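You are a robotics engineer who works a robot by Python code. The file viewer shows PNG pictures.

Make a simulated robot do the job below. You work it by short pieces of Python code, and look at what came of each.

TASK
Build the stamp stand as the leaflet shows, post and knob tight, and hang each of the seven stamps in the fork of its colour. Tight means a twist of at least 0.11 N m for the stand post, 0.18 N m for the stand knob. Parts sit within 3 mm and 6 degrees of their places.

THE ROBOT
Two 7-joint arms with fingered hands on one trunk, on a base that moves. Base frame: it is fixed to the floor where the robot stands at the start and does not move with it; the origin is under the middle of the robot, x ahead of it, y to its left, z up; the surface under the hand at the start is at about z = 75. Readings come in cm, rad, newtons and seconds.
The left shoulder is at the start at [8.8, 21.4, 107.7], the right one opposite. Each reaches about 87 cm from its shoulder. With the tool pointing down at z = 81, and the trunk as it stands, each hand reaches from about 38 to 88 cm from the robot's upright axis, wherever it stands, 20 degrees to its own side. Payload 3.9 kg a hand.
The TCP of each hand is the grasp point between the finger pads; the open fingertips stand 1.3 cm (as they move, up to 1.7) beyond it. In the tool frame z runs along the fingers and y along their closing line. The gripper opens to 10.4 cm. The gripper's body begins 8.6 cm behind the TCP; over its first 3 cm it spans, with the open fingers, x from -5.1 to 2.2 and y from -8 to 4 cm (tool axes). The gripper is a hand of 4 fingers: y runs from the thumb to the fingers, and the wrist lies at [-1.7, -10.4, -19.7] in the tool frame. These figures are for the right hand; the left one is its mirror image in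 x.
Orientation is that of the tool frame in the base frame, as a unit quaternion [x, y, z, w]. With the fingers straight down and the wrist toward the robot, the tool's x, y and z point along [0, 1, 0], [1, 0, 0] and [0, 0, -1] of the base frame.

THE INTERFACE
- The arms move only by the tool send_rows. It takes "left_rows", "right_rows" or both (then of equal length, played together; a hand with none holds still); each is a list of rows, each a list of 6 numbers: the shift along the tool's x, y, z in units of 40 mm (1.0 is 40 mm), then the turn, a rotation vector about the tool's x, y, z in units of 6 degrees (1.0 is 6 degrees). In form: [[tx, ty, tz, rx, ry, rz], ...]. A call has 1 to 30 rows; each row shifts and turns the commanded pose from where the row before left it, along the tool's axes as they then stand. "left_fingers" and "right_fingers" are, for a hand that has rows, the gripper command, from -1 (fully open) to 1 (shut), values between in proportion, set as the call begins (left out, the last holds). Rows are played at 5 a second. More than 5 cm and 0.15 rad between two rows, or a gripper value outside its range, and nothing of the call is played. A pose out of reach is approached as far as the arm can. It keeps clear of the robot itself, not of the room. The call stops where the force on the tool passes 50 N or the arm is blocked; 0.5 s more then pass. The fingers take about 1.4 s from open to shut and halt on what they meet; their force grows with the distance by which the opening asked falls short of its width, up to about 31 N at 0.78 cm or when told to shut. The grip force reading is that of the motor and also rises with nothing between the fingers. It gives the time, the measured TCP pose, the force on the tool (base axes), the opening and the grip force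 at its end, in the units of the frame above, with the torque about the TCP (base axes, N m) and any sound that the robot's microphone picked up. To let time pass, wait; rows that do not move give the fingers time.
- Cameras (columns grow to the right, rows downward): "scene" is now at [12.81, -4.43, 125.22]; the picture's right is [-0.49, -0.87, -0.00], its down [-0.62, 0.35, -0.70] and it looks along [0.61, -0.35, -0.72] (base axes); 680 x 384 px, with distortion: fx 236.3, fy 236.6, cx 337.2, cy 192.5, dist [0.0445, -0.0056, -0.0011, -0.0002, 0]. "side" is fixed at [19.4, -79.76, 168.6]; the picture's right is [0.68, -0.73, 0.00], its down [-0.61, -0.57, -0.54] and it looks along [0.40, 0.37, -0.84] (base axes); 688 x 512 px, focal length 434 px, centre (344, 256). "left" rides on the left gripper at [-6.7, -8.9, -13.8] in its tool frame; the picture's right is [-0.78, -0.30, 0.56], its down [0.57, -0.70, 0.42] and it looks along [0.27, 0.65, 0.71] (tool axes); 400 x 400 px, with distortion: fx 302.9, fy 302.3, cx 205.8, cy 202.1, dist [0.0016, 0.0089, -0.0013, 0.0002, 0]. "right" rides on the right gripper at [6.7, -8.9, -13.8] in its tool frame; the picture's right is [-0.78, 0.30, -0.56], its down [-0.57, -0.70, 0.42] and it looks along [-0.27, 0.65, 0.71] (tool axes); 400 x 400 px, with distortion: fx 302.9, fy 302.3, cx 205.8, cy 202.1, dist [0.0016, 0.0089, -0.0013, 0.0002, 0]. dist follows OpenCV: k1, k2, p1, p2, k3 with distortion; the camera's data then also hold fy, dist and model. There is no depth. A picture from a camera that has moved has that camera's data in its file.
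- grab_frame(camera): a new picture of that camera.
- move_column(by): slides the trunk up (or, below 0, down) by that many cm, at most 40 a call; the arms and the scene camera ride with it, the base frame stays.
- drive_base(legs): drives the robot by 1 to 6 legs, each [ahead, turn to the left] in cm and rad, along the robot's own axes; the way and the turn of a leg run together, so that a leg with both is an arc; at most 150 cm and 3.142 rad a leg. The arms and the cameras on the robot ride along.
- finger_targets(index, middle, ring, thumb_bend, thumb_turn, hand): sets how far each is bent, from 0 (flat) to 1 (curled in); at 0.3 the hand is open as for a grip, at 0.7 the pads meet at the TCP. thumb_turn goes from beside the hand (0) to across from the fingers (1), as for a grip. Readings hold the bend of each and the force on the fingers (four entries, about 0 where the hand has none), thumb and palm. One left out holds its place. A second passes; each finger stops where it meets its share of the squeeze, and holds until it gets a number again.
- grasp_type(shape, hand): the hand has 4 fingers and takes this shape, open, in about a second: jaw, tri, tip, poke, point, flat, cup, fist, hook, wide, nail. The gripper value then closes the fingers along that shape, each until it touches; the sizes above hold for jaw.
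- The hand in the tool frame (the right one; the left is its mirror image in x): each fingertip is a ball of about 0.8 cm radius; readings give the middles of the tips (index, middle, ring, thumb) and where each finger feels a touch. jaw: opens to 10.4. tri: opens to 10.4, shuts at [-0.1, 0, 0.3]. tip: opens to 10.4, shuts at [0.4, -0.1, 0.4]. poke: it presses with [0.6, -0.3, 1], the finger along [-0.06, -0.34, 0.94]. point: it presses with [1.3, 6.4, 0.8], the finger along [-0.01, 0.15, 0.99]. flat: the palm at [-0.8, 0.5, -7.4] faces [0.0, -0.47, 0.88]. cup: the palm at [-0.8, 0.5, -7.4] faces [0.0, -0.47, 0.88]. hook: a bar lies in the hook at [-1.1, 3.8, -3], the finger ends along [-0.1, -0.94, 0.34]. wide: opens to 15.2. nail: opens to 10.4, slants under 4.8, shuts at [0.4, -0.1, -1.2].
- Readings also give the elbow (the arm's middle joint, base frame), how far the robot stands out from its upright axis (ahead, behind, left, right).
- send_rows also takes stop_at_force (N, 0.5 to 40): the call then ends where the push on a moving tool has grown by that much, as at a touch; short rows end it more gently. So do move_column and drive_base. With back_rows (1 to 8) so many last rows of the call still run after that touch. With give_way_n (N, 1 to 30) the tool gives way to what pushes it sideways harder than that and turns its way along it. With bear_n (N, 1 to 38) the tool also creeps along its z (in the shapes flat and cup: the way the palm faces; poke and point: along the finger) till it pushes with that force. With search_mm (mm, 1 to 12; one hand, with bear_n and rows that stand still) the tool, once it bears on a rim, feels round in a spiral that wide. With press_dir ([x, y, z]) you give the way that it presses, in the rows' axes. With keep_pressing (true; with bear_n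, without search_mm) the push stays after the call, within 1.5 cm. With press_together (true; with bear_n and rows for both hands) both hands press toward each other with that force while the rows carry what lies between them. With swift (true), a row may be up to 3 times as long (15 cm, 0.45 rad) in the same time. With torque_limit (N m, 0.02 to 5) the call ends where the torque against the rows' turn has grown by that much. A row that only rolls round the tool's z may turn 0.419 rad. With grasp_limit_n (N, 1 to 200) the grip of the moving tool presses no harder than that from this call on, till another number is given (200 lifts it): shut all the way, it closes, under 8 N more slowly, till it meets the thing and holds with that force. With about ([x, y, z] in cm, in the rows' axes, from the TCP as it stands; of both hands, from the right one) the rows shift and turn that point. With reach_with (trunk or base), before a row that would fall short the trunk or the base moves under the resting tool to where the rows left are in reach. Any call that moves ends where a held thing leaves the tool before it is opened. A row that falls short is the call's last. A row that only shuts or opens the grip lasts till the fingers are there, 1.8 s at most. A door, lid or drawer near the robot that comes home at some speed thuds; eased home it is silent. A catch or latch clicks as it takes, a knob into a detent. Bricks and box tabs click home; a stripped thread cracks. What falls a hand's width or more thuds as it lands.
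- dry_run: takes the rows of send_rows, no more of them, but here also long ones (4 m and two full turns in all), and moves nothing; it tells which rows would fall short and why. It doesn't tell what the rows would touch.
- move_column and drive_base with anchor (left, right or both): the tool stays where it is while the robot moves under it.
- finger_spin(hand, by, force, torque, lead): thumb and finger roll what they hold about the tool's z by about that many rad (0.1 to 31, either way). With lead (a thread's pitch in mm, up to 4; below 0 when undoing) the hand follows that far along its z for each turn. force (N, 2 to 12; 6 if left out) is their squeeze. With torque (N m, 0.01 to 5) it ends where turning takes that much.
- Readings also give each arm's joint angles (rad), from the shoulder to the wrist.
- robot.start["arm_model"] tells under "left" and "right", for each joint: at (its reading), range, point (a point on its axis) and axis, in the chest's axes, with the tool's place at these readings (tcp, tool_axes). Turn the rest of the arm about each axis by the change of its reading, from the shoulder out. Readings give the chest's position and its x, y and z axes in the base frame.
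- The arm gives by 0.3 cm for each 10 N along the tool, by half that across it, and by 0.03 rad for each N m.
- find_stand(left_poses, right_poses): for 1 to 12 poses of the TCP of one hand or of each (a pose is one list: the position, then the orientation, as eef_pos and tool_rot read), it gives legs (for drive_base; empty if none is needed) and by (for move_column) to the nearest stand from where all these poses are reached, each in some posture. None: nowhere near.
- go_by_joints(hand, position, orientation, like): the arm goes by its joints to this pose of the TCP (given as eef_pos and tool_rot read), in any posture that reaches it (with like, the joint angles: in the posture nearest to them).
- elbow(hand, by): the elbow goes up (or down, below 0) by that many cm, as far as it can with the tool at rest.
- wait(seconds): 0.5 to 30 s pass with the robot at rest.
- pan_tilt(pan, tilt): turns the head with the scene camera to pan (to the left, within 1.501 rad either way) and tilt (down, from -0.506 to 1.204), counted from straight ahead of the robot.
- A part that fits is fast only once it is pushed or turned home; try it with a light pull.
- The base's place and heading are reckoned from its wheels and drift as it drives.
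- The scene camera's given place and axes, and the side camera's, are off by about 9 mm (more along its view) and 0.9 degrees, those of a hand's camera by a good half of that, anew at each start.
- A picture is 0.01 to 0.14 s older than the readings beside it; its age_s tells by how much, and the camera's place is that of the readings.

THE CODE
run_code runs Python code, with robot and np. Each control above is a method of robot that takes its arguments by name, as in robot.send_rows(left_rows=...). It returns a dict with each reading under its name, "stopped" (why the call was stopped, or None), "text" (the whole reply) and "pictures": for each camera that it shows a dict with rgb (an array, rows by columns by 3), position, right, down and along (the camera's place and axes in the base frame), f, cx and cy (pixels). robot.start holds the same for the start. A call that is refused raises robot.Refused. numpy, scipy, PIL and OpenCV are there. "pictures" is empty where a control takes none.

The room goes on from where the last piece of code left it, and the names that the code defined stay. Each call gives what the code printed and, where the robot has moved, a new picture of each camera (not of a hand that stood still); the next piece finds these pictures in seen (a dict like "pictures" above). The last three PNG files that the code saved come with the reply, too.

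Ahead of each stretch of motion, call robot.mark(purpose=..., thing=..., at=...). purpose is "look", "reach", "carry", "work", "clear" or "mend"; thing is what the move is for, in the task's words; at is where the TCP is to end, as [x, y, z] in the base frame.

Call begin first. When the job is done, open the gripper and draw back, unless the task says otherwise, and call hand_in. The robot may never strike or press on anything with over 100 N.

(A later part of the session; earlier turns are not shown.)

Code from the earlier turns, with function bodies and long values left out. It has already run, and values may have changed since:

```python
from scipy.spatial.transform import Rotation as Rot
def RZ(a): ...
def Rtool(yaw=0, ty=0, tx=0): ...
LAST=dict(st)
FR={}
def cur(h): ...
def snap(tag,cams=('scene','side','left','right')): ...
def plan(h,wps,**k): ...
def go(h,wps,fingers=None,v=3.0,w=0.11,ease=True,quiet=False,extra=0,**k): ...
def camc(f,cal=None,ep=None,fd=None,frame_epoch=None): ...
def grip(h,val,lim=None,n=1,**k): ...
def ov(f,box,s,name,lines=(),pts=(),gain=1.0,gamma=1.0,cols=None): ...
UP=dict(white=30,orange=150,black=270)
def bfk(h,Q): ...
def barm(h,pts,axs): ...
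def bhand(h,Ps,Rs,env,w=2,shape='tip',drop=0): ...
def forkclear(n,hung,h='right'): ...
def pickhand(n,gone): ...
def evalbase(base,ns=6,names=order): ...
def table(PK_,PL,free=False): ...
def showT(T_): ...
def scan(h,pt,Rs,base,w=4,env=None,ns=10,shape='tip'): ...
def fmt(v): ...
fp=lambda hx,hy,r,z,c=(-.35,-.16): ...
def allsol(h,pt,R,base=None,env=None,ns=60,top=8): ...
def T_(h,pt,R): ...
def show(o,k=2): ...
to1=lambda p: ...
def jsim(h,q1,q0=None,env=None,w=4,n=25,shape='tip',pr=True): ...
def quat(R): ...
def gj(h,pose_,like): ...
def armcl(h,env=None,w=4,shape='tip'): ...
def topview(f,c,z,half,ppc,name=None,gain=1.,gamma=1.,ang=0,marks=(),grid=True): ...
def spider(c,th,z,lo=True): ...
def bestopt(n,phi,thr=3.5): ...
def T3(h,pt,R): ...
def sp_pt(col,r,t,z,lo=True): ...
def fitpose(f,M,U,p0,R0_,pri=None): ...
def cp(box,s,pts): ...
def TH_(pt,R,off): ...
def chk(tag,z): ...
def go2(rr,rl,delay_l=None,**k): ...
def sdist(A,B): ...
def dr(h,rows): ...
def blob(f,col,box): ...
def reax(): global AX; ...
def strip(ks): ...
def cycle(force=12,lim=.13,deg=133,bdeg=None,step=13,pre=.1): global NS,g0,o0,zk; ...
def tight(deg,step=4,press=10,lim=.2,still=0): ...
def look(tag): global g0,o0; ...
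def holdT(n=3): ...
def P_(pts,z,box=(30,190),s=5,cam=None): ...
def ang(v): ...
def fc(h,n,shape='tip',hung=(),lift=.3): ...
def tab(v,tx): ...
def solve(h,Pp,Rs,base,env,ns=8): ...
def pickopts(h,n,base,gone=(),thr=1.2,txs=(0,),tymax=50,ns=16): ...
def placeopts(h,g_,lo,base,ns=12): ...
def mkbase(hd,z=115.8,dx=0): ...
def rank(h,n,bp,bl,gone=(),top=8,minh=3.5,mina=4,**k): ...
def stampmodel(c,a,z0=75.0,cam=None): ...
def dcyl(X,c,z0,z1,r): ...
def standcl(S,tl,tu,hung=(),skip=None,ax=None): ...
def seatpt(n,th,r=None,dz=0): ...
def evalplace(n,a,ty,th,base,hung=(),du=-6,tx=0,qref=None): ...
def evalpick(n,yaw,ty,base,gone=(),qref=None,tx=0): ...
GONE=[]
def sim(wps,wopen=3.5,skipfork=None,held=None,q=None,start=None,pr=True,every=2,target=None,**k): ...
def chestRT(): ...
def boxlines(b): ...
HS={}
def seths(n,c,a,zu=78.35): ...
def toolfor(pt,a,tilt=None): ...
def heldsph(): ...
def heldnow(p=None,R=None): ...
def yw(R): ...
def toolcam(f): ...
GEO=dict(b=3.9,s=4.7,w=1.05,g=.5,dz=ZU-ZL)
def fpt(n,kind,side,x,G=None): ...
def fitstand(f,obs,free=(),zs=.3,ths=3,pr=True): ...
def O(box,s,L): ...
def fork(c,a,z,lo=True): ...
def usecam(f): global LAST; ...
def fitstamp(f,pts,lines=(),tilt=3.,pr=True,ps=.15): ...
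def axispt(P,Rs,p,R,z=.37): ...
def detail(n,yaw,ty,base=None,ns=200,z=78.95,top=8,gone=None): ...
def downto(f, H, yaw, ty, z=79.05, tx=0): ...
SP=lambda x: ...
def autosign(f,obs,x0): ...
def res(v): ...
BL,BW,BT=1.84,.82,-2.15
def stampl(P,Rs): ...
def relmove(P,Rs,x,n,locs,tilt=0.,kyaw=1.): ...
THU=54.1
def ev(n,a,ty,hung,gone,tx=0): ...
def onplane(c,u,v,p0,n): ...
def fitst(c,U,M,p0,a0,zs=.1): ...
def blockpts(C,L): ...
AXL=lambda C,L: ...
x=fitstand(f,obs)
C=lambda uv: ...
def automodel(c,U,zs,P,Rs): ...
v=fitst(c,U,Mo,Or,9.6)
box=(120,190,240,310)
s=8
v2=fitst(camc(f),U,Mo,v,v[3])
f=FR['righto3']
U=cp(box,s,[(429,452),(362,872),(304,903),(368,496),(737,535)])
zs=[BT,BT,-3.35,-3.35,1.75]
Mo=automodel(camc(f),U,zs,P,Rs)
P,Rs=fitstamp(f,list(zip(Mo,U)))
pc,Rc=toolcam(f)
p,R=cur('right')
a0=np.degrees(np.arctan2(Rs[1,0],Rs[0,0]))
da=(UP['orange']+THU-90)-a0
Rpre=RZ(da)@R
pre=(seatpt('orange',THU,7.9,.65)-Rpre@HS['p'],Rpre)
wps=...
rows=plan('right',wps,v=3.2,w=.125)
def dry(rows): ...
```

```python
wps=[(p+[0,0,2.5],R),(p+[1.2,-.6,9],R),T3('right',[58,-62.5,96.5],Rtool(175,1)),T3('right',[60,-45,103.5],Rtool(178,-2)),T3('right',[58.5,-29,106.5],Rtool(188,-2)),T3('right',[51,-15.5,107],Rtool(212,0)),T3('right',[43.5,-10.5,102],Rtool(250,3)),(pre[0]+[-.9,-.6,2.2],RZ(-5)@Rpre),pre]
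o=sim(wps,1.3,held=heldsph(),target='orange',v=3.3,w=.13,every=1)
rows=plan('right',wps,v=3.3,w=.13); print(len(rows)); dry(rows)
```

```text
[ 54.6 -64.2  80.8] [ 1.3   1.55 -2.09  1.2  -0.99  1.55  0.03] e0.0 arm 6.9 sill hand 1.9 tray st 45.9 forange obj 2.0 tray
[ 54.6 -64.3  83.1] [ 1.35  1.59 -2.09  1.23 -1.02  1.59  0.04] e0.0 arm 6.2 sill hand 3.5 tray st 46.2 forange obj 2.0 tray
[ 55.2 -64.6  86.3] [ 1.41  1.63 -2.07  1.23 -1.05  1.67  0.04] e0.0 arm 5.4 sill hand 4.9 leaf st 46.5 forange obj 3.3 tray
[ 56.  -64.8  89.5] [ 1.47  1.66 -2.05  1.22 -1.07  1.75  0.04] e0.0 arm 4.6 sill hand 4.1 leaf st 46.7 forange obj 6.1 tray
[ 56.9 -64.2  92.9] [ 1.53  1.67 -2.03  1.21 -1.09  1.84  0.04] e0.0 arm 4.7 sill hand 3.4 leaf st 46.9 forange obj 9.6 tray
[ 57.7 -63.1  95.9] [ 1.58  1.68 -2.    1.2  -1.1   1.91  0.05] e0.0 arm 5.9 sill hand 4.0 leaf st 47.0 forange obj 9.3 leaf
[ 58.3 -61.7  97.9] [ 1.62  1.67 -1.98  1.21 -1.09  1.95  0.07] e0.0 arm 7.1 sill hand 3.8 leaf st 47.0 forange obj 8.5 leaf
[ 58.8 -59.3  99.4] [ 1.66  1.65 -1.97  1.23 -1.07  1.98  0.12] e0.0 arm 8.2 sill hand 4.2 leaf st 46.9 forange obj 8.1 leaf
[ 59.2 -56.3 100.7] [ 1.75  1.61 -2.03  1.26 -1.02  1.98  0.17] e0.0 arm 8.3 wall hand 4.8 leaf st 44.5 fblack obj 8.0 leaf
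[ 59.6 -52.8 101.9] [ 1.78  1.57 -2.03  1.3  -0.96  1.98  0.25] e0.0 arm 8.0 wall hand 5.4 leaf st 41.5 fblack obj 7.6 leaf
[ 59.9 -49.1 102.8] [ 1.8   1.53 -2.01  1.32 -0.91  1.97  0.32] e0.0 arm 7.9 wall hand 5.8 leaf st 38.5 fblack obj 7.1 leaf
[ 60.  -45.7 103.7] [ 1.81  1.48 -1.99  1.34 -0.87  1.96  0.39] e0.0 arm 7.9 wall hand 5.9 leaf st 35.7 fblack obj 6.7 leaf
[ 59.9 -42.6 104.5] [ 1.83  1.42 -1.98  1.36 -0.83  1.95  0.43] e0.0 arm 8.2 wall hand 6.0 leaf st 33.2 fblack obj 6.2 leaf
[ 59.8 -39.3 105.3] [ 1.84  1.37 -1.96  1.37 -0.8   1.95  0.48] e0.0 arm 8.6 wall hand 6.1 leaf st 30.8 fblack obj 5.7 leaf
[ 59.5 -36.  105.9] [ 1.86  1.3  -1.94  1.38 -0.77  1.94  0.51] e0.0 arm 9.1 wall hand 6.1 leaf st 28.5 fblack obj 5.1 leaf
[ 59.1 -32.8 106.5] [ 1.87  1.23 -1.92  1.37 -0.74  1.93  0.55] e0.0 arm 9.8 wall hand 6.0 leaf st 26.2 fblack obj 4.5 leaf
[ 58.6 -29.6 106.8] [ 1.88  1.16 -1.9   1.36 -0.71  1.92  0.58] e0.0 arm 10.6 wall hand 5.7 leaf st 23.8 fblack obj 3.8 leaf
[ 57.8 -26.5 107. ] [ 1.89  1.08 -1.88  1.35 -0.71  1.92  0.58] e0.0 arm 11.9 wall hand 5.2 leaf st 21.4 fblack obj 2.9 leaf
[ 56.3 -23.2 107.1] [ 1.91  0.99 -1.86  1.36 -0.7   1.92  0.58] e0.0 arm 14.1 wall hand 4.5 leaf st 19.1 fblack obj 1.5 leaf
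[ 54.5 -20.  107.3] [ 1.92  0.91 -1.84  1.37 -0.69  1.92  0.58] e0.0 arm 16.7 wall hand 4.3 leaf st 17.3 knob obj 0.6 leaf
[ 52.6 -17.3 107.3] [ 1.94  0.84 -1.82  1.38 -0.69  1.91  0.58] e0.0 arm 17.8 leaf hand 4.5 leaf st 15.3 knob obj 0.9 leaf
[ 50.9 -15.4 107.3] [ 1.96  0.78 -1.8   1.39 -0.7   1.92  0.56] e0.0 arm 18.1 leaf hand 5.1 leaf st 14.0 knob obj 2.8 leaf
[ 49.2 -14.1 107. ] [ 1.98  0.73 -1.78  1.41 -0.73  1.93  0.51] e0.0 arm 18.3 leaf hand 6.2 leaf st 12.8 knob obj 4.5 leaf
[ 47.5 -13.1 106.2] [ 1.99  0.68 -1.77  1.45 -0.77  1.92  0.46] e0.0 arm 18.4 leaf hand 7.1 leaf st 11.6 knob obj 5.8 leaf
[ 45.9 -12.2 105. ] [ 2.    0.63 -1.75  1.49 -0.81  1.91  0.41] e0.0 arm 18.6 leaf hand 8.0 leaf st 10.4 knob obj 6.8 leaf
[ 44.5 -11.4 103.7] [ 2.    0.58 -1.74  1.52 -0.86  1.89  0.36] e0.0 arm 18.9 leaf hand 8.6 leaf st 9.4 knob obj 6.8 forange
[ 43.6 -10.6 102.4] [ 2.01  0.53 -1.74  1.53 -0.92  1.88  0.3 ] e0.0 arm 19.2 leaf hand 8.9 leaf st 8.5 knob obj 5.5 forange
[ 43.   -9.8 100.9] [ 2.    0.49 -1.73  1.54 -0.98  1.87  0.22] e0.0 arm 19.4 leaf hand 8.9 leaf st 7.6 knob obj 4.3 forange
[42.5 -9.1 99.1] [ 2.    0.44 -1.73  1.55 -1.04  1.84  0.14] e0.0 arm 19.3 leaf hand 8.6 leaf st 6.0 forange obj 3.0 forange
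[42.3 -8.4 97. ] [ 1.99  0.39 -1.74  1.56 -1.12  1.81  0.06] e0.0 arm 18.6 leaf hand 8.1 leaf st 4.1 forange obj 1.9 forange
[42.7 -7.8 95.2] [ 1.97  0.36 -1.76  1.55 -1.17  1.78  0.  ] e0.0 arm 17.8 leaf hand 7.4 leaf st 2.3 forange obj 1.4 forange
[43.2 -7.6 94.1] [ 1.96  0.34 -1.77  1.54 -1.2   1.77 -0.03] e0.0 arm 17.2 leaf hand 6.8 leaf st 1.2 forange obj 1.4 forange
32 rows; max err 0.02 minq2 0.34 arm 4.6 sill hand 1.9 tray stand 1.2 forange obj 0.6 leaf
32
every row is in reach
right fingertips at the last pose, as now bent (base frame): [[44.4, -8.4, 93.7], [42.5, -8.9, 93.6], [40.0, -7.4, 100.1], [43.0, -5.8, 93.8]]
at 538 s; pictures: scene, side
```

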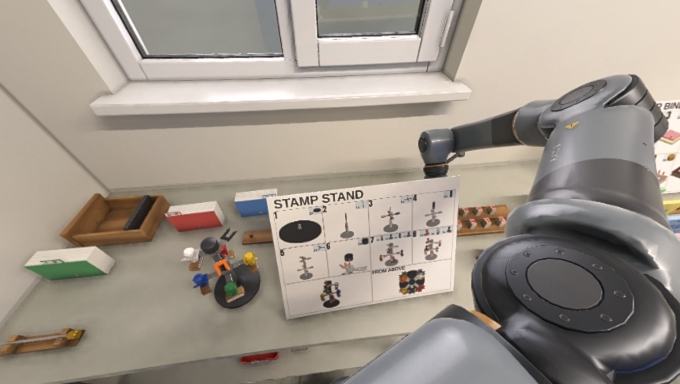

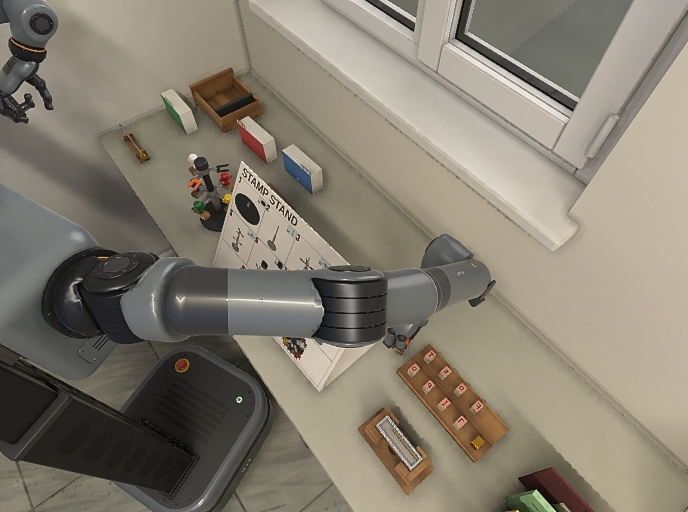

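```python
pre=(seatpt('orange',THU,8.0,.8)-Rpre@HS['p'],Rpre)
wps=[(p+[0,0,2.5],R),(p+[1.2,-.6,9],R),T3('right',[58,-62.5,96.5],Rtool(175,1)),T3('right',[60.3,-45,103.3],Rtool(179,-2)),T3('right',[60,-26,107],Rtool(192,-2)),T3('right',[53,-13,107.5],Rtool(220,0)),T3('right',[44,-9.3,102.5],Rtool(254,3)),(pre[0]+[-.9,-.5,2.4],RZ(-4)@Rpre),pre]
o=sim(wps,1.3,held=heldsph(),target='orange',v=3.65,w=.135,every=2)
rows=plan('right',wps,v=3.65,w=.135); print(len(rows), np.linalg.norm(np.array(rows)[:,:3],axis=1).max()*4, np.linalg.norm(np.array(rows)[:,3:],axis=1).max()*np.radians(6)); dry(rows)
```

```text
[ 54.6 -64.2  80.9] [ 1.3   1.55 -2.09  1.2  -0.99  1.55  0.03] e0.0 arm 6.8 sill hand 1.9 tray st 45.9 forange obj 2.0 tray
[ 55.3 -64.7  86.8] [ 1.42  1.64 -2.07  1.23 -1.05  1.68  0.04] e0.0 arm 5.2 sill hand 4.8 leaf st 46.6 forange obj 3.8 tray
[ 57.1 -63.9  94. ] [ 1.55  1.68 -2.02  1.21 -1.09  1.86  0.04] e0.0 arm 5.1 sill hand 3.7 leaf st 46.9 forange obj 10.1 leaf
[ 58.6 -60.6  98.6] [ 1.63  1.66 -1.97  1.21 -1.09  1.97  0.09] e0.0 arm 7.6 sill hand 4.0 leaf st 46.9 forange obj 8.3 leaf
[ 59.7 -54.  101.3] [ 1.77  1.58 -2.03  1.28 -0.98  1.98  0.21] e0.0 arm 7.9 wall hand 5.3 leaf st 42.6 fblack obj 8.0 leaf
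[ 60.3 -46.3 103.3] [ 1.8   1.47 -1.99  1.33 -0.88  1.96  0.36] e0.0 arm 7.7 wall hand 6.1 leaf st 36.1 fblack obj 7.1 leaf
[ 60.3 -39.3 105.1] [ 1.83  1.35 -1.95  1.35 -0.81  1.96  0.45] e0.0 arm 8.1 wall hand 6.4 leaf st 30.9 fblack obj 6.2 leaf
[ 60.2 -32.2 106.6] [ 1.86  1.18 -1.91  1.31 -0.75  1.96  0.5 ] e0.0 arm 8.9 wall hand 6.8 leaf st 26.0 fblack obj 5.5 leaf
[ 60.  -25.4 107.4] [ 1.88  0.99 -1.88  1.22 -0.71  1.97  0.52] e0.0 arm 10.1 wall hand 6.7 leaf st 21.2 fblack obj 4.9 leaf
[ 57.2 -18.1 107.7] [ 1.95  0.79 -1.9   1.18 -0.69  1.98  0.44] e0.0 arm 14.8 wall hand 5.1 leaf st 16.7 fblack obj 2.2 leaf
[ 53.  -13.  107.8] [ 2.02  0.64 -1.88  1.22 -0.7   1.98  0.37] e0.0 arm 19.8 leaf hand 5.5 leaf st 13.4 knob obj 3.2 leaf
[ 48.6 -10.9 106.5] [ 2.06  0.58 -1.84  1.34 -0.77  1.94  0.29] e0.0 arm 20.0 leaf hand 7.2 leaf st 10.8 knob obj 6.2 leaf
[ 44.7  -9.6 103.6] [ 2.08  0.51 -1.8   1.47 -0.86  1.88  0.21] e0.0 arm 20.2 leaf hand 9.1 leaf st 8.6 knob obj 6.0 knob
[ 42.7  -8.7 100. ] [ 2.07  0.43 -1.79  1.54 -0.99  1.81  0.09] e0.0 arm 20.2 leaf hand 9.0 leaf st 6.7 forange obj 3.4 forange
[42.5 -7.8 95.4] [ 2.04  0.35 -1.81  1.56 -1.12  1.74 -0.02] e0.0 arm 18.8 leaf hand 7.5 leaf st 2.6 forange obj 1.5 forange
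[43.1 -7.6 94.3] [ 2.02  0.34 -1.83  1.54 -1.14  1.72 -0.05] e0.0 arm 18.1 leaf hand 6.9 leaf st 1.3 forange obj 1.4 forange
30 rows; max err 0.02 minq2 0.34 arm 4.5 sill hand 1.9 tray stand 1.3 forange obj 1.4 forange
30 4.084840717510959 0.13126101992602004
every row is in reach
right fingertips at the last pose, as now bent (base frame): [[44.3, -8.5, 93.9], [42.4, -8.9, 93.8], [39.9, -7.4, 100.3], [43.0, -5.8, 94.0]]
at 538 s; pictures: scene, side
```

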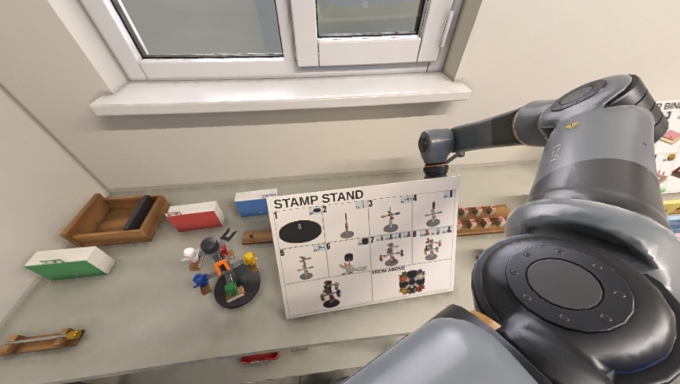

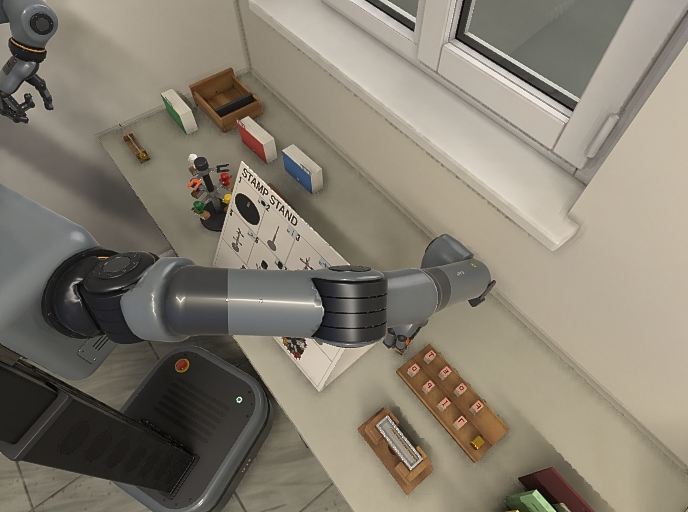

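```python
wps=[(p+[0,0,2.5],R),(p+[1.2,-.6,9],R),T3('right',[58,-62.5,96.5],Rtool(175,1)),T3('right',[60.3,-45,103.3],Rtool(179,-2)),T3('right',[60.3,-24.5,107],Rtool(191,-2)),T3('right',[53.8,-11.5,107.3],Rtool(218,0)),T3('right',[44,-8.8,102.5],Rtool(254,3)),(pre[0]+[-.9,-.5,2.4],RZ(-4)@Rpre),pre]
o=sim(wps,1.3,held=heldsph(),target='orange',v=3.75,w=.135,pr=False)
rows=plan('right',wps,v=3.75,w=.135); print(len(rows),min(k[7][0] for k in o[10:24]),np.linalg.norm(np.array(rows)[:,:3],axis=1).max()*4)
txt=robot.dry_run(right_rows=rows[:30])['text']; print(txt[:80])
if txt.startswith('every') and min(k[7][0] for k in o[10:24])>2.8:
    robot.mark(purpose='carry',thing='orange stamp',at=[float(a) for a in seatpt('orange',THU,4.3,1.4)])
    r=go('right',wps,v=3.75,w=.135)
    snap('o4'); f=FR['righto4']
    ov(f,(0,0,400,400),2.5,'a.png',stampl(*heldnow(*toolcam(f)))+SP(x),gamma=.8)
```

```text
30 rows; max err 0.02 minq2 0.33 arm 4.5 sill hand 2.0 tray stand 1.3 forange obj 1.4 forange
30 2.329113976618327 4.304326560998892
every row is in reach
right fingertips at the last pose, as now bent (base frame
at 538 s; pictures: scene, side
```

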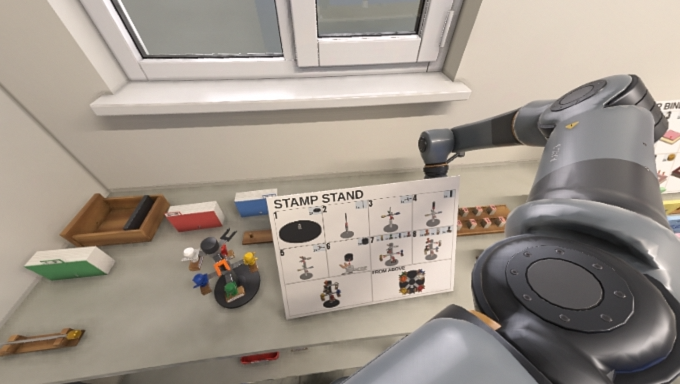

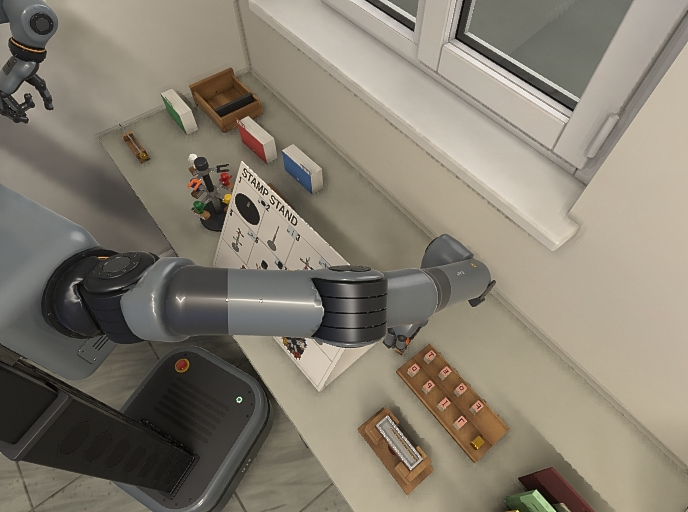

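```python
wps=[(p+[0,0,2.5],R),(p+[1.2,-.6,9],R),T3('right',[58,-62.5,96.5],Rtool(175,1)),T3('right',[60.3,-45,103.3],Rtool(179,-2)),T3('right',[60.3,-28,106.7],Rtool(188,-2)),T3('right',[58.8,-17,107.5],Rtool(202,-1)),T3('right',[52,-10.8,106.8],Rtool(226,1)),T3('right',[44,-8.8,102.3],Rtool(256,3)),(pre[0]+[-.9,-.5,2.4],RZ(-4)@Rpre),pre]
o=sim(wps,1.3,held=heldsph(),target='orange',v=3.8,w=.138,pr=False)
rows=plan('right',wps,v=3.8,w=.138); print(len(rows),[round(k[7][0],1) for k in o],np.linalg.norm(np.array(rows)[:,:3],axis=1).max()*4,np.linalg.norm(np.array(rows)[:,3:],axis=1).max()*np.radians(6))
txt=robot.dry_run(right_rows=rows[:30])['text']; print(txt[:80])
if txt.startswith('every') and min(k[7][0] for k in o[10:24])>2.8 and len(rows)<=30:
    robot.mark(purpose='carry',thing='orange stamp',at=[float(a) for a in seatpt('orange',THU,4.3,1.4)])
    r=go('right',wps,v=3.8,w=.138)
    snap('o4'); f=FR['righto4']
    ov(f,(0,0,400,400),2.5,'a.png',stampl(*heldnow(*toolcam(f)))+SP(x),gamma=.8)
```

```text
30 rows; max err 0.02 minq2 0.32 arm 4.5 sill hand 2.0 tray stand 1.3 forange obj 1.4 forange
30 [np.float64(2.0), np.float64(2.0), np.float64(3.9), np.float64(7.3), np.float64(9.9), np.float64(8.8), np.float64(8.2), np.float64(8.2), np.float64(7.9), np.float64(7.4), np.float64(6.9), np.float64(6.5), np.float64(6.1), np.float64(5.8), np.float64(5.6), np.float64(5.3), np.float64(4.8), np.float64(4.1), np.float64(3.3), np.float64(2.9), np.float64(3.7), np.float64(5.1), np.float64(6.3), np.float64(6.1), np.float64(5.7), np.float64(5.2), np.float64(3.6), np.float64(2.1), np.float64(1.5), np.float64(1.4)] 4.201012812541387 0.13337768165834757
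every row is in reach
right fingertips at the last pose, as now bent (base frame
right t 544.5 pos [43.17 -7.47 94.16] z [0.057, 0.008, -0.998] yaw -81.3 F [-0.5, 0.0, -0.3] T [0.0, 0.02, 0.0] w 1.16 gf 7.4 stop None
   tips [[0.81, 1.1, 0.33], [-1.11, 1.34, 0.46], [-3.01, -0.42, -6.44], [-0.12, -1.65, 0.26]] ff [3.8, 3.7, 0.0, 0.0, 6.8, 0.0] q [2.082, 0.319, -1.892, 1.538, -1.086, 1.665, -0.08] chest [6.03, -21.19, 115.73]
at 545 s; pictures: scene, right, side, a.png
```

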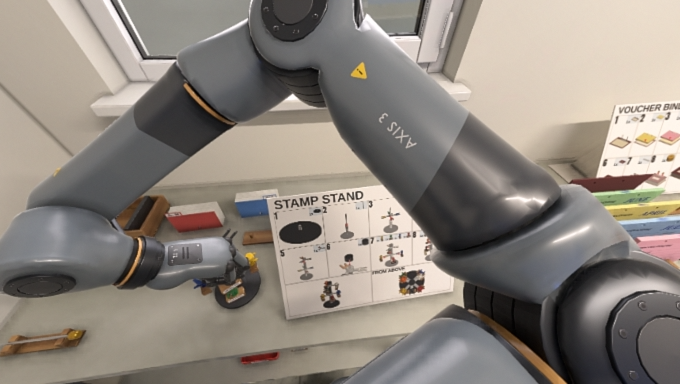

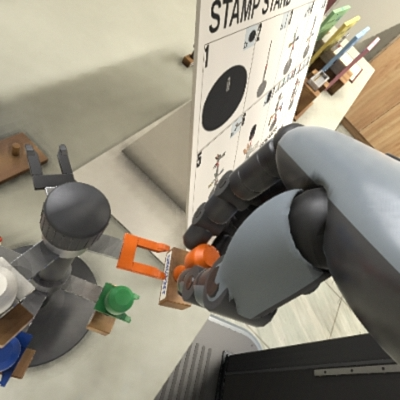

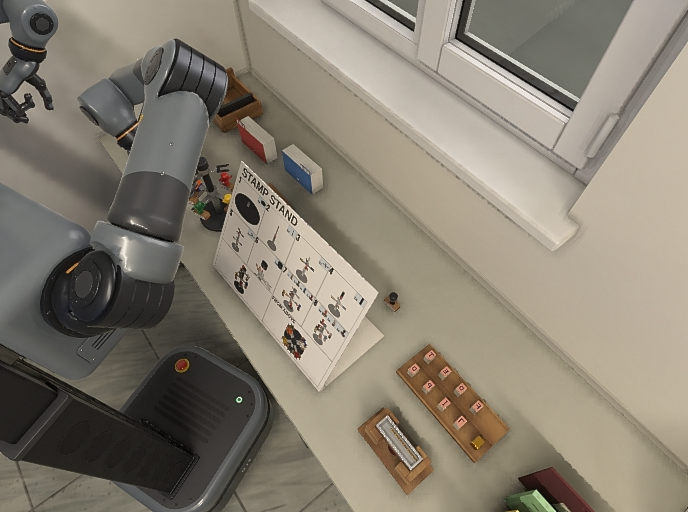

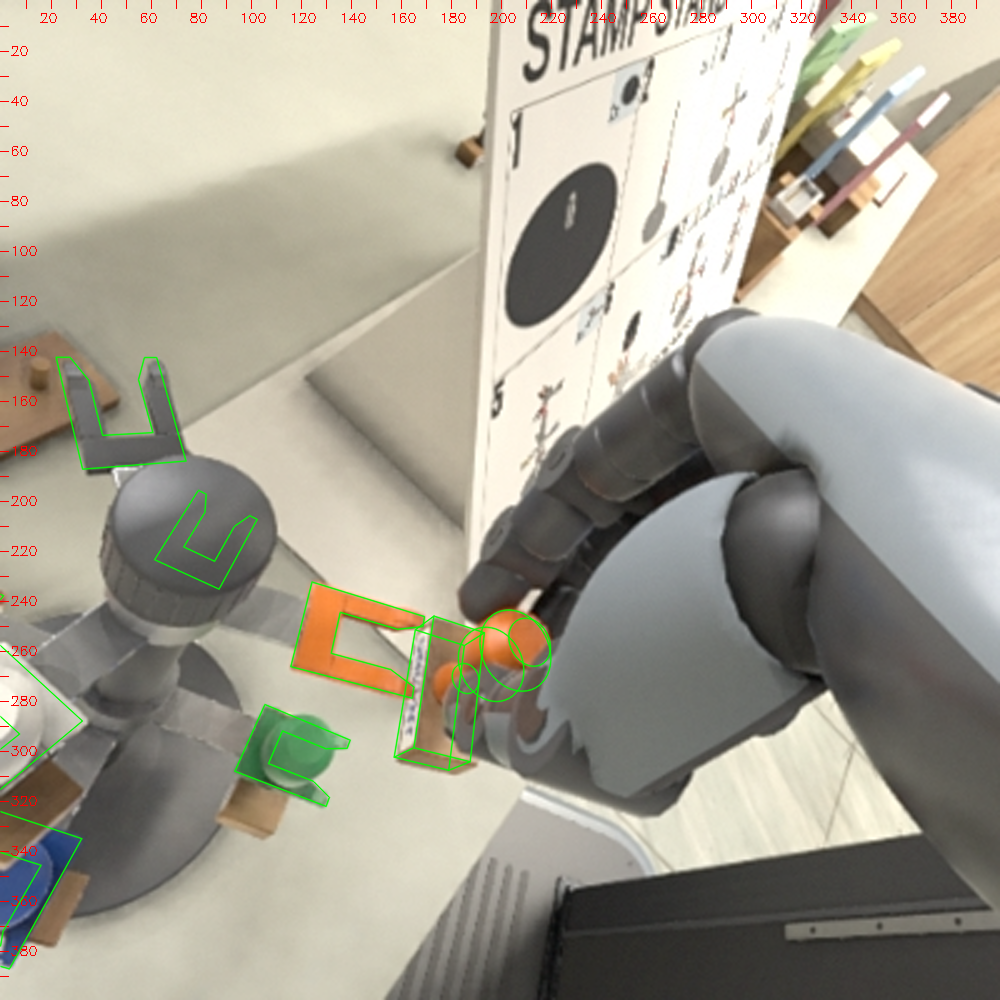

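```python
box=(105,220,225,330); s=8
ov(f,box,s,'a.png',stampl(*heldnow(*toolcam(f)))+SP(x),gamma=.9)
ov(f,box,s,'b.png',gamma=.9)
box2=(10,130,100,200)
ov(f,box2,10,'c.png',gamma=.8)
```

```text
at 545 s; pictures: a.png, b.png, c.png
```

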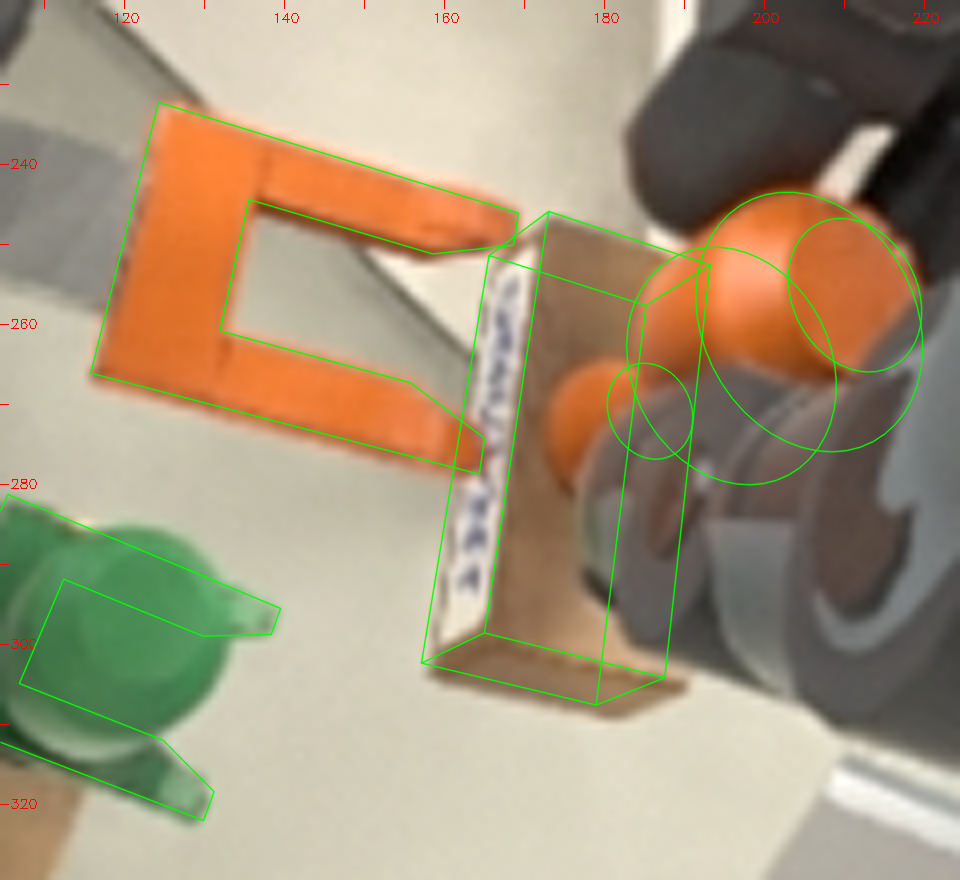

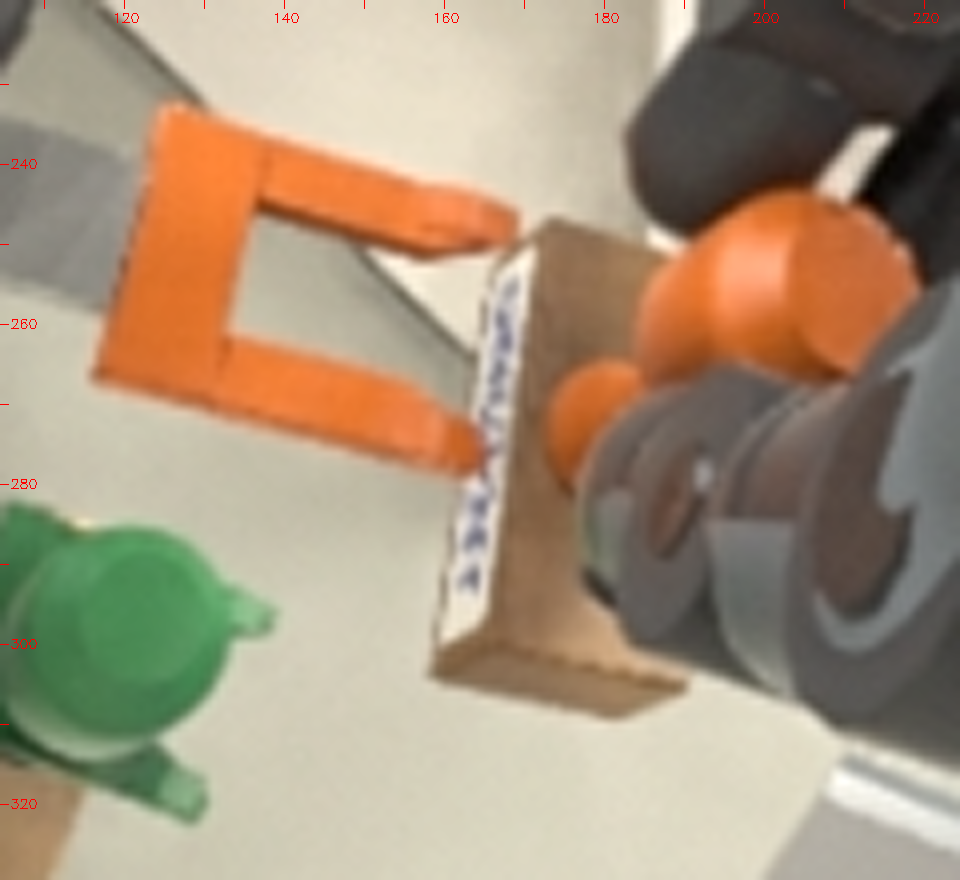

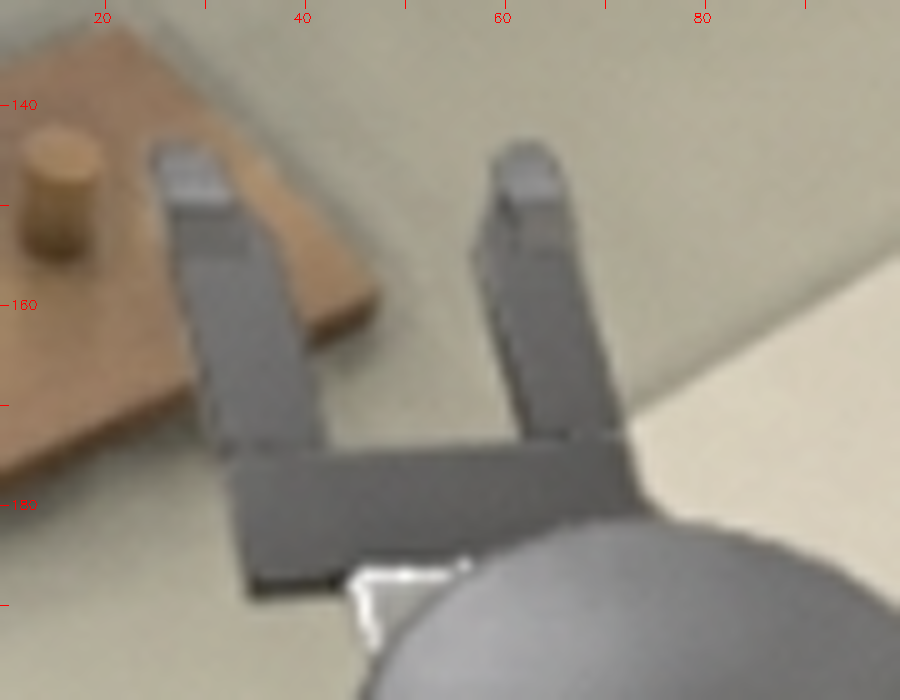

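```python
obs=O(box,s,[('orange','b',1,(162,101)),('orange','b',1,(98,374)),('orange','s',1,(274,140)),('orange','s',1,(219,403)),('orange','sg',1,(259,199)),('orange','sg',1,(232,337))])+O(box2,10,[('black','b',1,(248,578)),('black','s',1,(222,453)),('black','s',1,(624,435)),('black','sg',1,(328,451)),('black','sg',1,(524,440))])
obs=autosign(f,obs,x); x=fitstand(f,obs)
U=cp(box,s,[(549,216),(487,642),(690,686),(430,672),(617,718),(492,260),(858,293)]); zs=[BT,BT,BT,-3.35,-3.35,-3.35,1.75]
TC=toolcam(f); P,Rs=heldnow(*TC); Mo=automodel(camc(f),U,zs,P,Rs)
P,Rs=fitstamp(f,list(zip(Mo,U)),ps=.1); HS.update(p=TC[1].T@(P-TC[0]),R=TC[1].T@Rs); print(HS)
n='orange'; F_=RZ(x[4]+UP[n]).T; c0=np.r_[x[:2],x[2]+GEO['dz']]
print('head',(F_@(P-c0)).round(2),'axis',(F_@Rs[:,2]).round(3),'long',(F_@Rs[:,0]).round(3))
tp=np.array(LAST['right_fingertips'] if 'right_fingertips' in LAST else [[0.81,1.1,.33],[-1.11,1.34,.46],[-3.01,-.42,-6.44],[-.12,-1.65,.26]])
print(((tp@TC[1].T+TC[0]-P)@F_.T).round(2))
ov(f,box,s,'a.png',stampl(P,Rs)+SP(x),gamma=.9)
```

```text
x [50.03 -4.43 84.58 59.5  54.16] sd [0.01 0.02 0.04 3.   0.16] res [ 0.8  0.5  0.4  0.1 -0.2 -0.4 -0.6  0.1 -0.1  0.3 -0.3 -0.6  0.1  0.5 -0.4  0.2  0.1 -0.3 -0.  -0.2  0.3 -0.3]
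dP [-0.    0.07  0.13] dR [-0.1  1.4  1. ] sd [0.03 0.04 0.07] [0.5 0.4 0.5] res [ 0.5  0.4  2.1  0.3 -2.7 -0.6  1.1  0.8 -1.2 -1.3  0.3  0.8 -0.2 -0.2]
{'n': 'orange', 'p': array([-0.3 , -0.05,  1.05]), 'R': array([[-0.28, -0.96,  0.05],
       [-0.96,  0.28,  0.  ],
       [-0.02, -0.05, -1.  ]])}
head [ 7.58 -0.04  0.84] axis [ 0.01 -0.    1.  ] long [ 0.01 -1.   -0.  ]
[[-0.72  1.39  0.78]
 [ 1.18  1.12  0.54]
 [ 2.93 -1.2   7.32]
 [-0.55 -1.51  0.79]]
at 545 s; pictures: a.png
```

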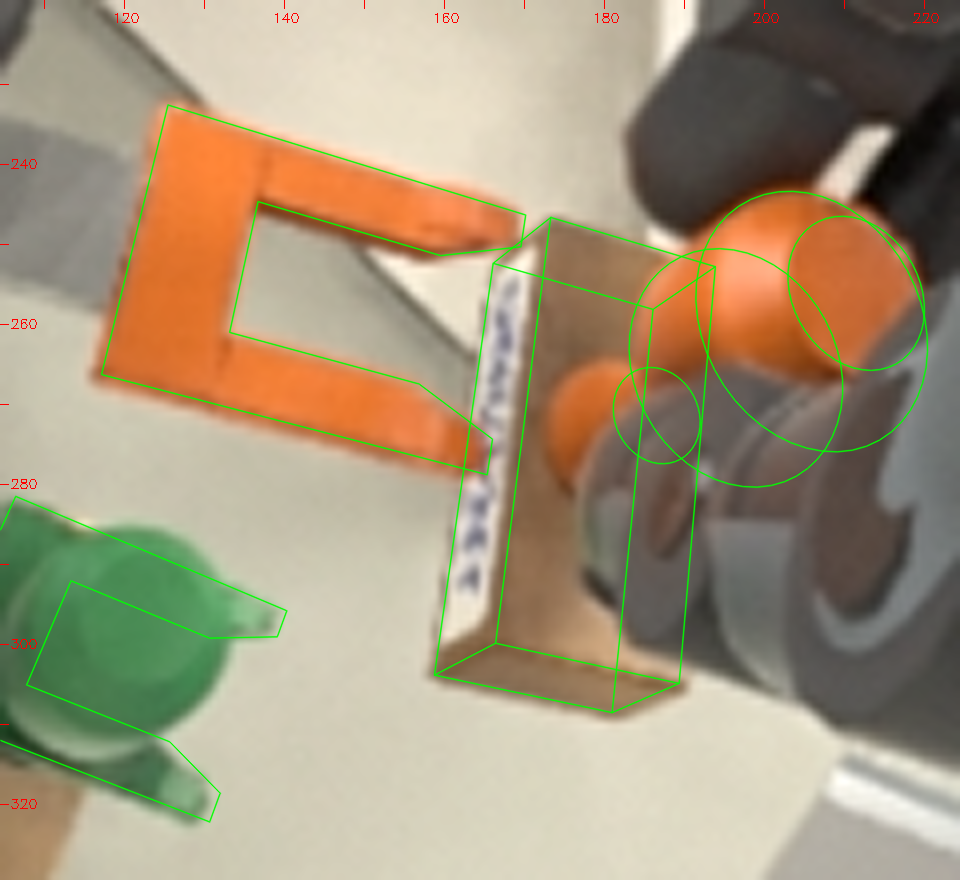

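```python
w=relmove(P,Rs,x,n,[(6.5,0,.72),(5.45,0,.7)],tilt=0.,kyaw=1.)
r=go('right',w,v=.7,stop_at_force=3.5)
snap('o5',('right',)); f=FR['righto5']; box=(130,215,230,315); s=10
ov(f,box,s,'a.png',stampl(*heldnow(*toolcam(f)))+SP(x),gamma=.9)
ov(f,box,s,'b.png',gamma=.9)
box2=(40,130,130,210); ov(f,box2,10,'c.png',SP(x),gamma=.8)
```

```text
turn -0.7 tilt 0.4
right t 546.0 pos [45.22 -6.64 94.21] z [0.058, 0.006, -0.998] yaw -81.9 F [-0.2, 0.2, -0.4] T [-0.02, 0.04, -0.02] w 1.16 gf 7.6 stop None
   tips [[0.81, 1.1, 0.33], [-1.11, 1.34, 0.46], [-3.01, -0.42, -6.44], [-0.12, -1.65, 0.26]] ff [3.9, 3.7, 0.0, 0.0, 6.8, 0.1] q [2.065, 0.302, -1.904, 1.457, -1.094, 1.681, -0.131] chest [6.02, -21.19, 115.73]
at 546 s; pictures: scene, right, side, a.png, b.png, c.png
```

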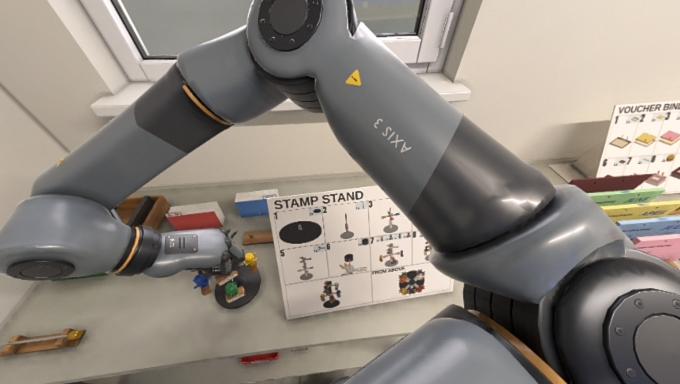

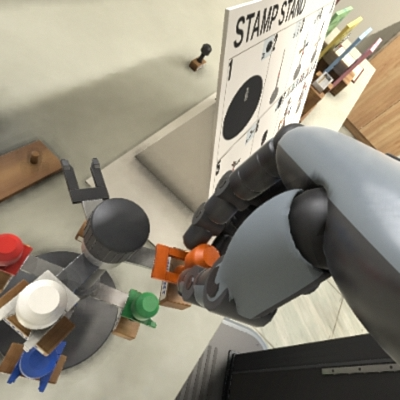

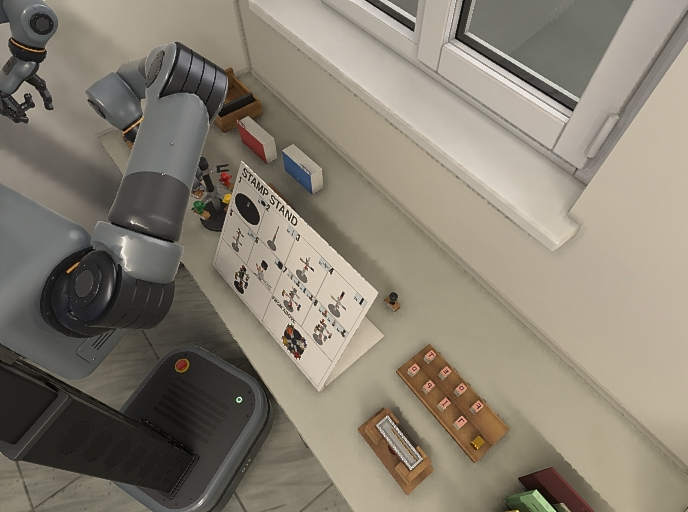

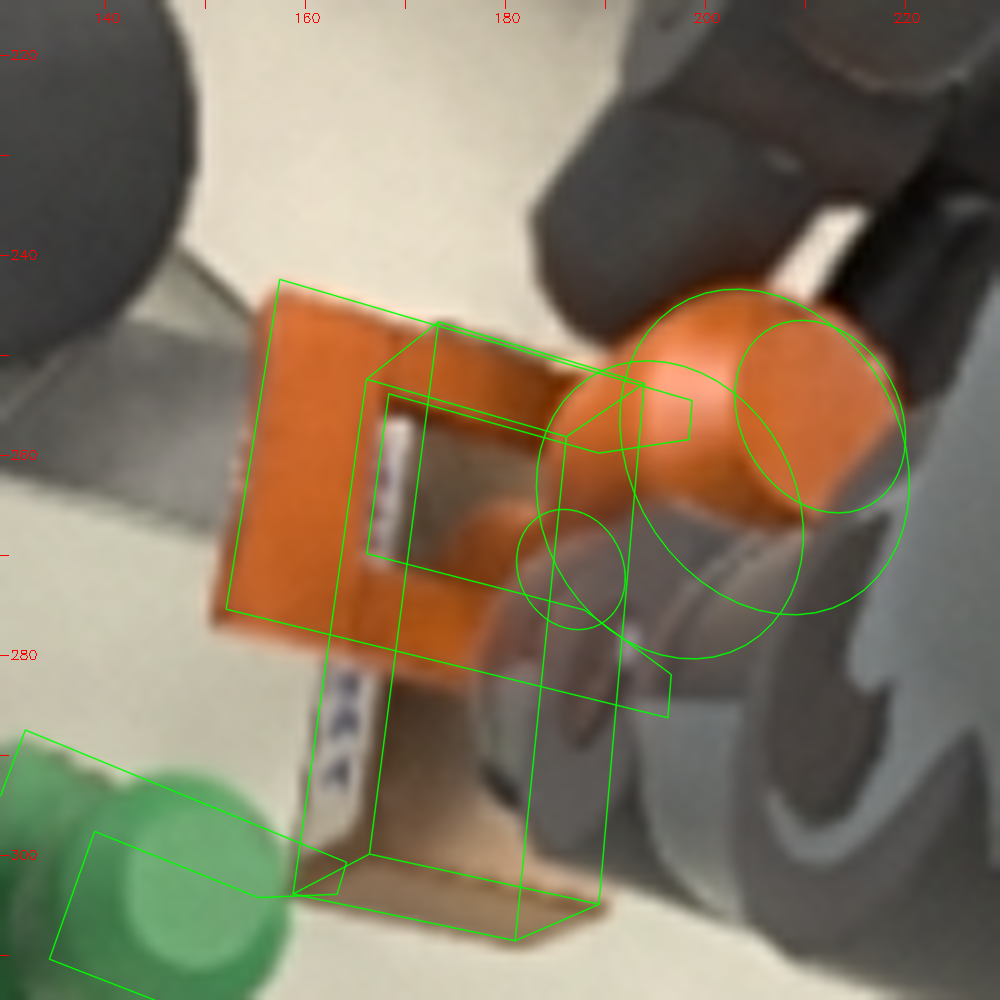

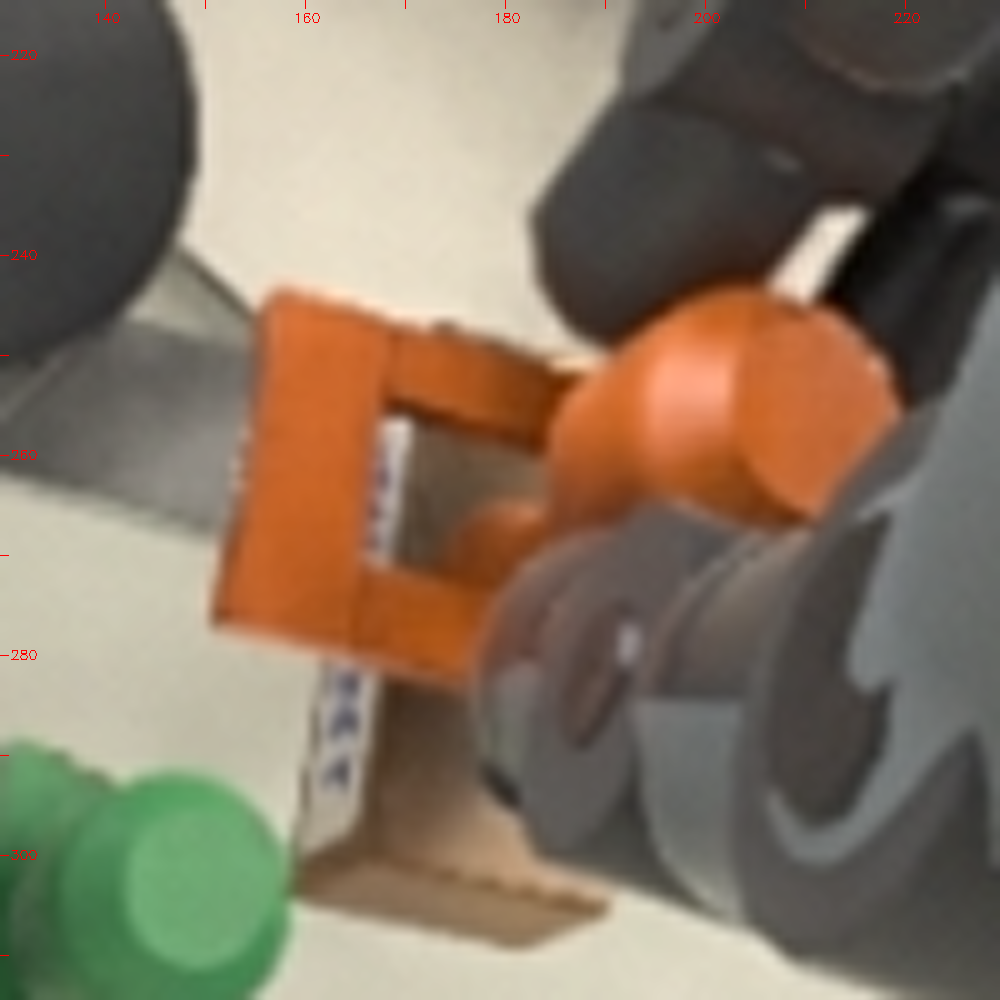

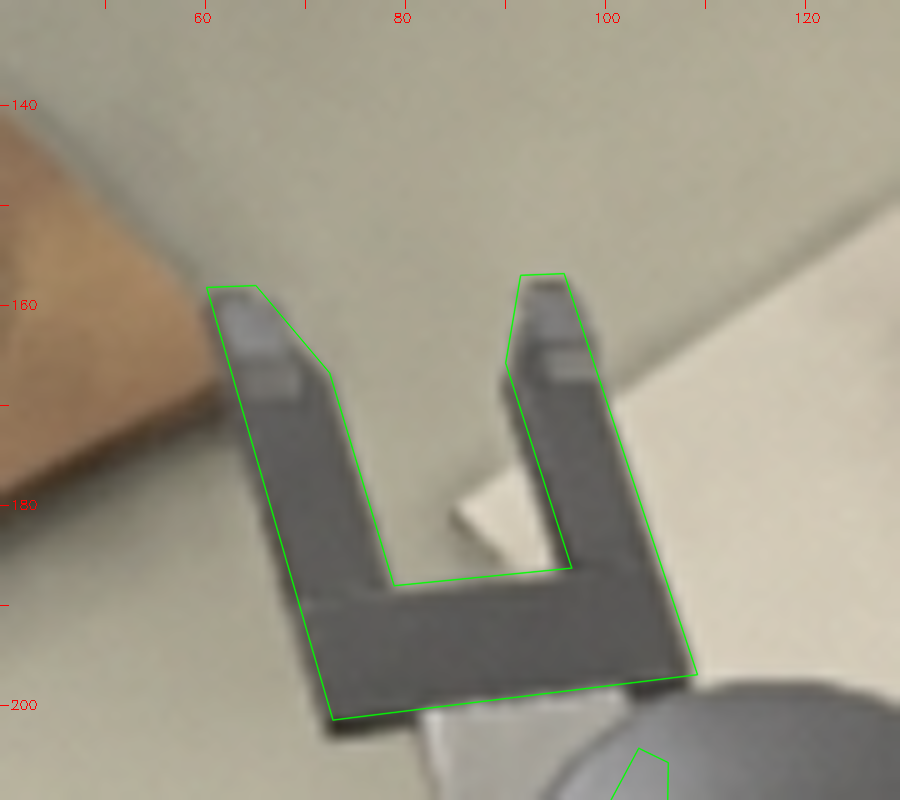

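```python
obs=O(box,s,[('orange','b',1,(270,288)),('orange','b',1,(215,624)),('orange','s',1,(396,327)),('orange','s',1,(349,654)),('orange','sg',1,(385,400)),('orange','sg',1,(361,566))])+O(box2,10,[('black','b',1,(326,722)),('black','b',1,(690,676)),('black','sg',1,(388,589)),('black','sg',1,(566,571)),('black','s',1,(293,600))])
obs=autosign(f,obs,x); x=fitstand(f,obs)
TC=toolcam(f); P,Rs=heldnow(*TC)
F_=RZ(x[4]+UP[n]).T; c0=np.r_[x[:2],x[2]+GEO['dz']]
print('head',(F_@(P-c0)).round(2),'axis',(F_@Rs[:,2]).round(3),'long',(F_@Rs[:,0]).round(3))
w=relmove(P,Rs,x,n,[(4.9,0,.66),(4.3,0,.58)],tilt=0.,kyaw=0.); print([k[0]-cur('right')[0] for k in w])
```

```text
x [50.04 -4.34 84.62 59.5  53.77] sd [0.01 0.03 0.05 3.   0.18] res [ 0.4  0.1  0.3 -0.3 -0.1 -0.2 -0.2 -0.1 -0.2  0.5 -0.1 -0.  -0.1  0.1  0.2  0.3 -0.  -0.1  0.1  0.1 -0.3 -0.2]
head [5.53 0.05 0.76] axis [ 0.01 -0.    1.  ] long [ 0.01 -1.   -0.  ]
turn -0.0 tilt 0.5
[array([ 0.56,  0.3 , -0.1 ]), array([ 1.11,  0.55, -0.18])]
at 546 s; pictures: none, as the robot has not moved
```

```python
r=go('right',w,v=.45,stop_at_force=3.5)
snap('o6',('right',)); f=FR['righto6']; box=(140,215,240,315); s=10
ov(f,box,s,'a.png',stampl(*heldnow(*toolcam(f)))+SP(x),gamma=.9)
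ov(f,box,s,'b.png',gamma=.9)
box2=(55,140,145,220); ov(f,box2,10,'c.png',SP(x),gamma=.8)
```

```text
right t 547.3 pos [46.34 -6.15 93.89] z [0.058, 0.006, -0.998] yaw -81.7 F [-0.1, 0.6, 0.7] T [-0.01, 0.03, 0.01] w 1.15 gf 7.6 stop None
   tips [[0.81, 1.1, 0.33], [-1.09, 1.29, 0.35], [-3.01, -0.42, -6.44], [0.05, -1.63, 0.26]] ff [3.8, 3.5, 0.0, 0.1, 6.2, 0.1] q [2.054, 0.286, -1.911, 1.408, -1.103, 1.688, -0.162] chest [6.01, -21.2, 115.73]
at 547 s; pictures: scene, right, side, a.png, b.png, c.png
```

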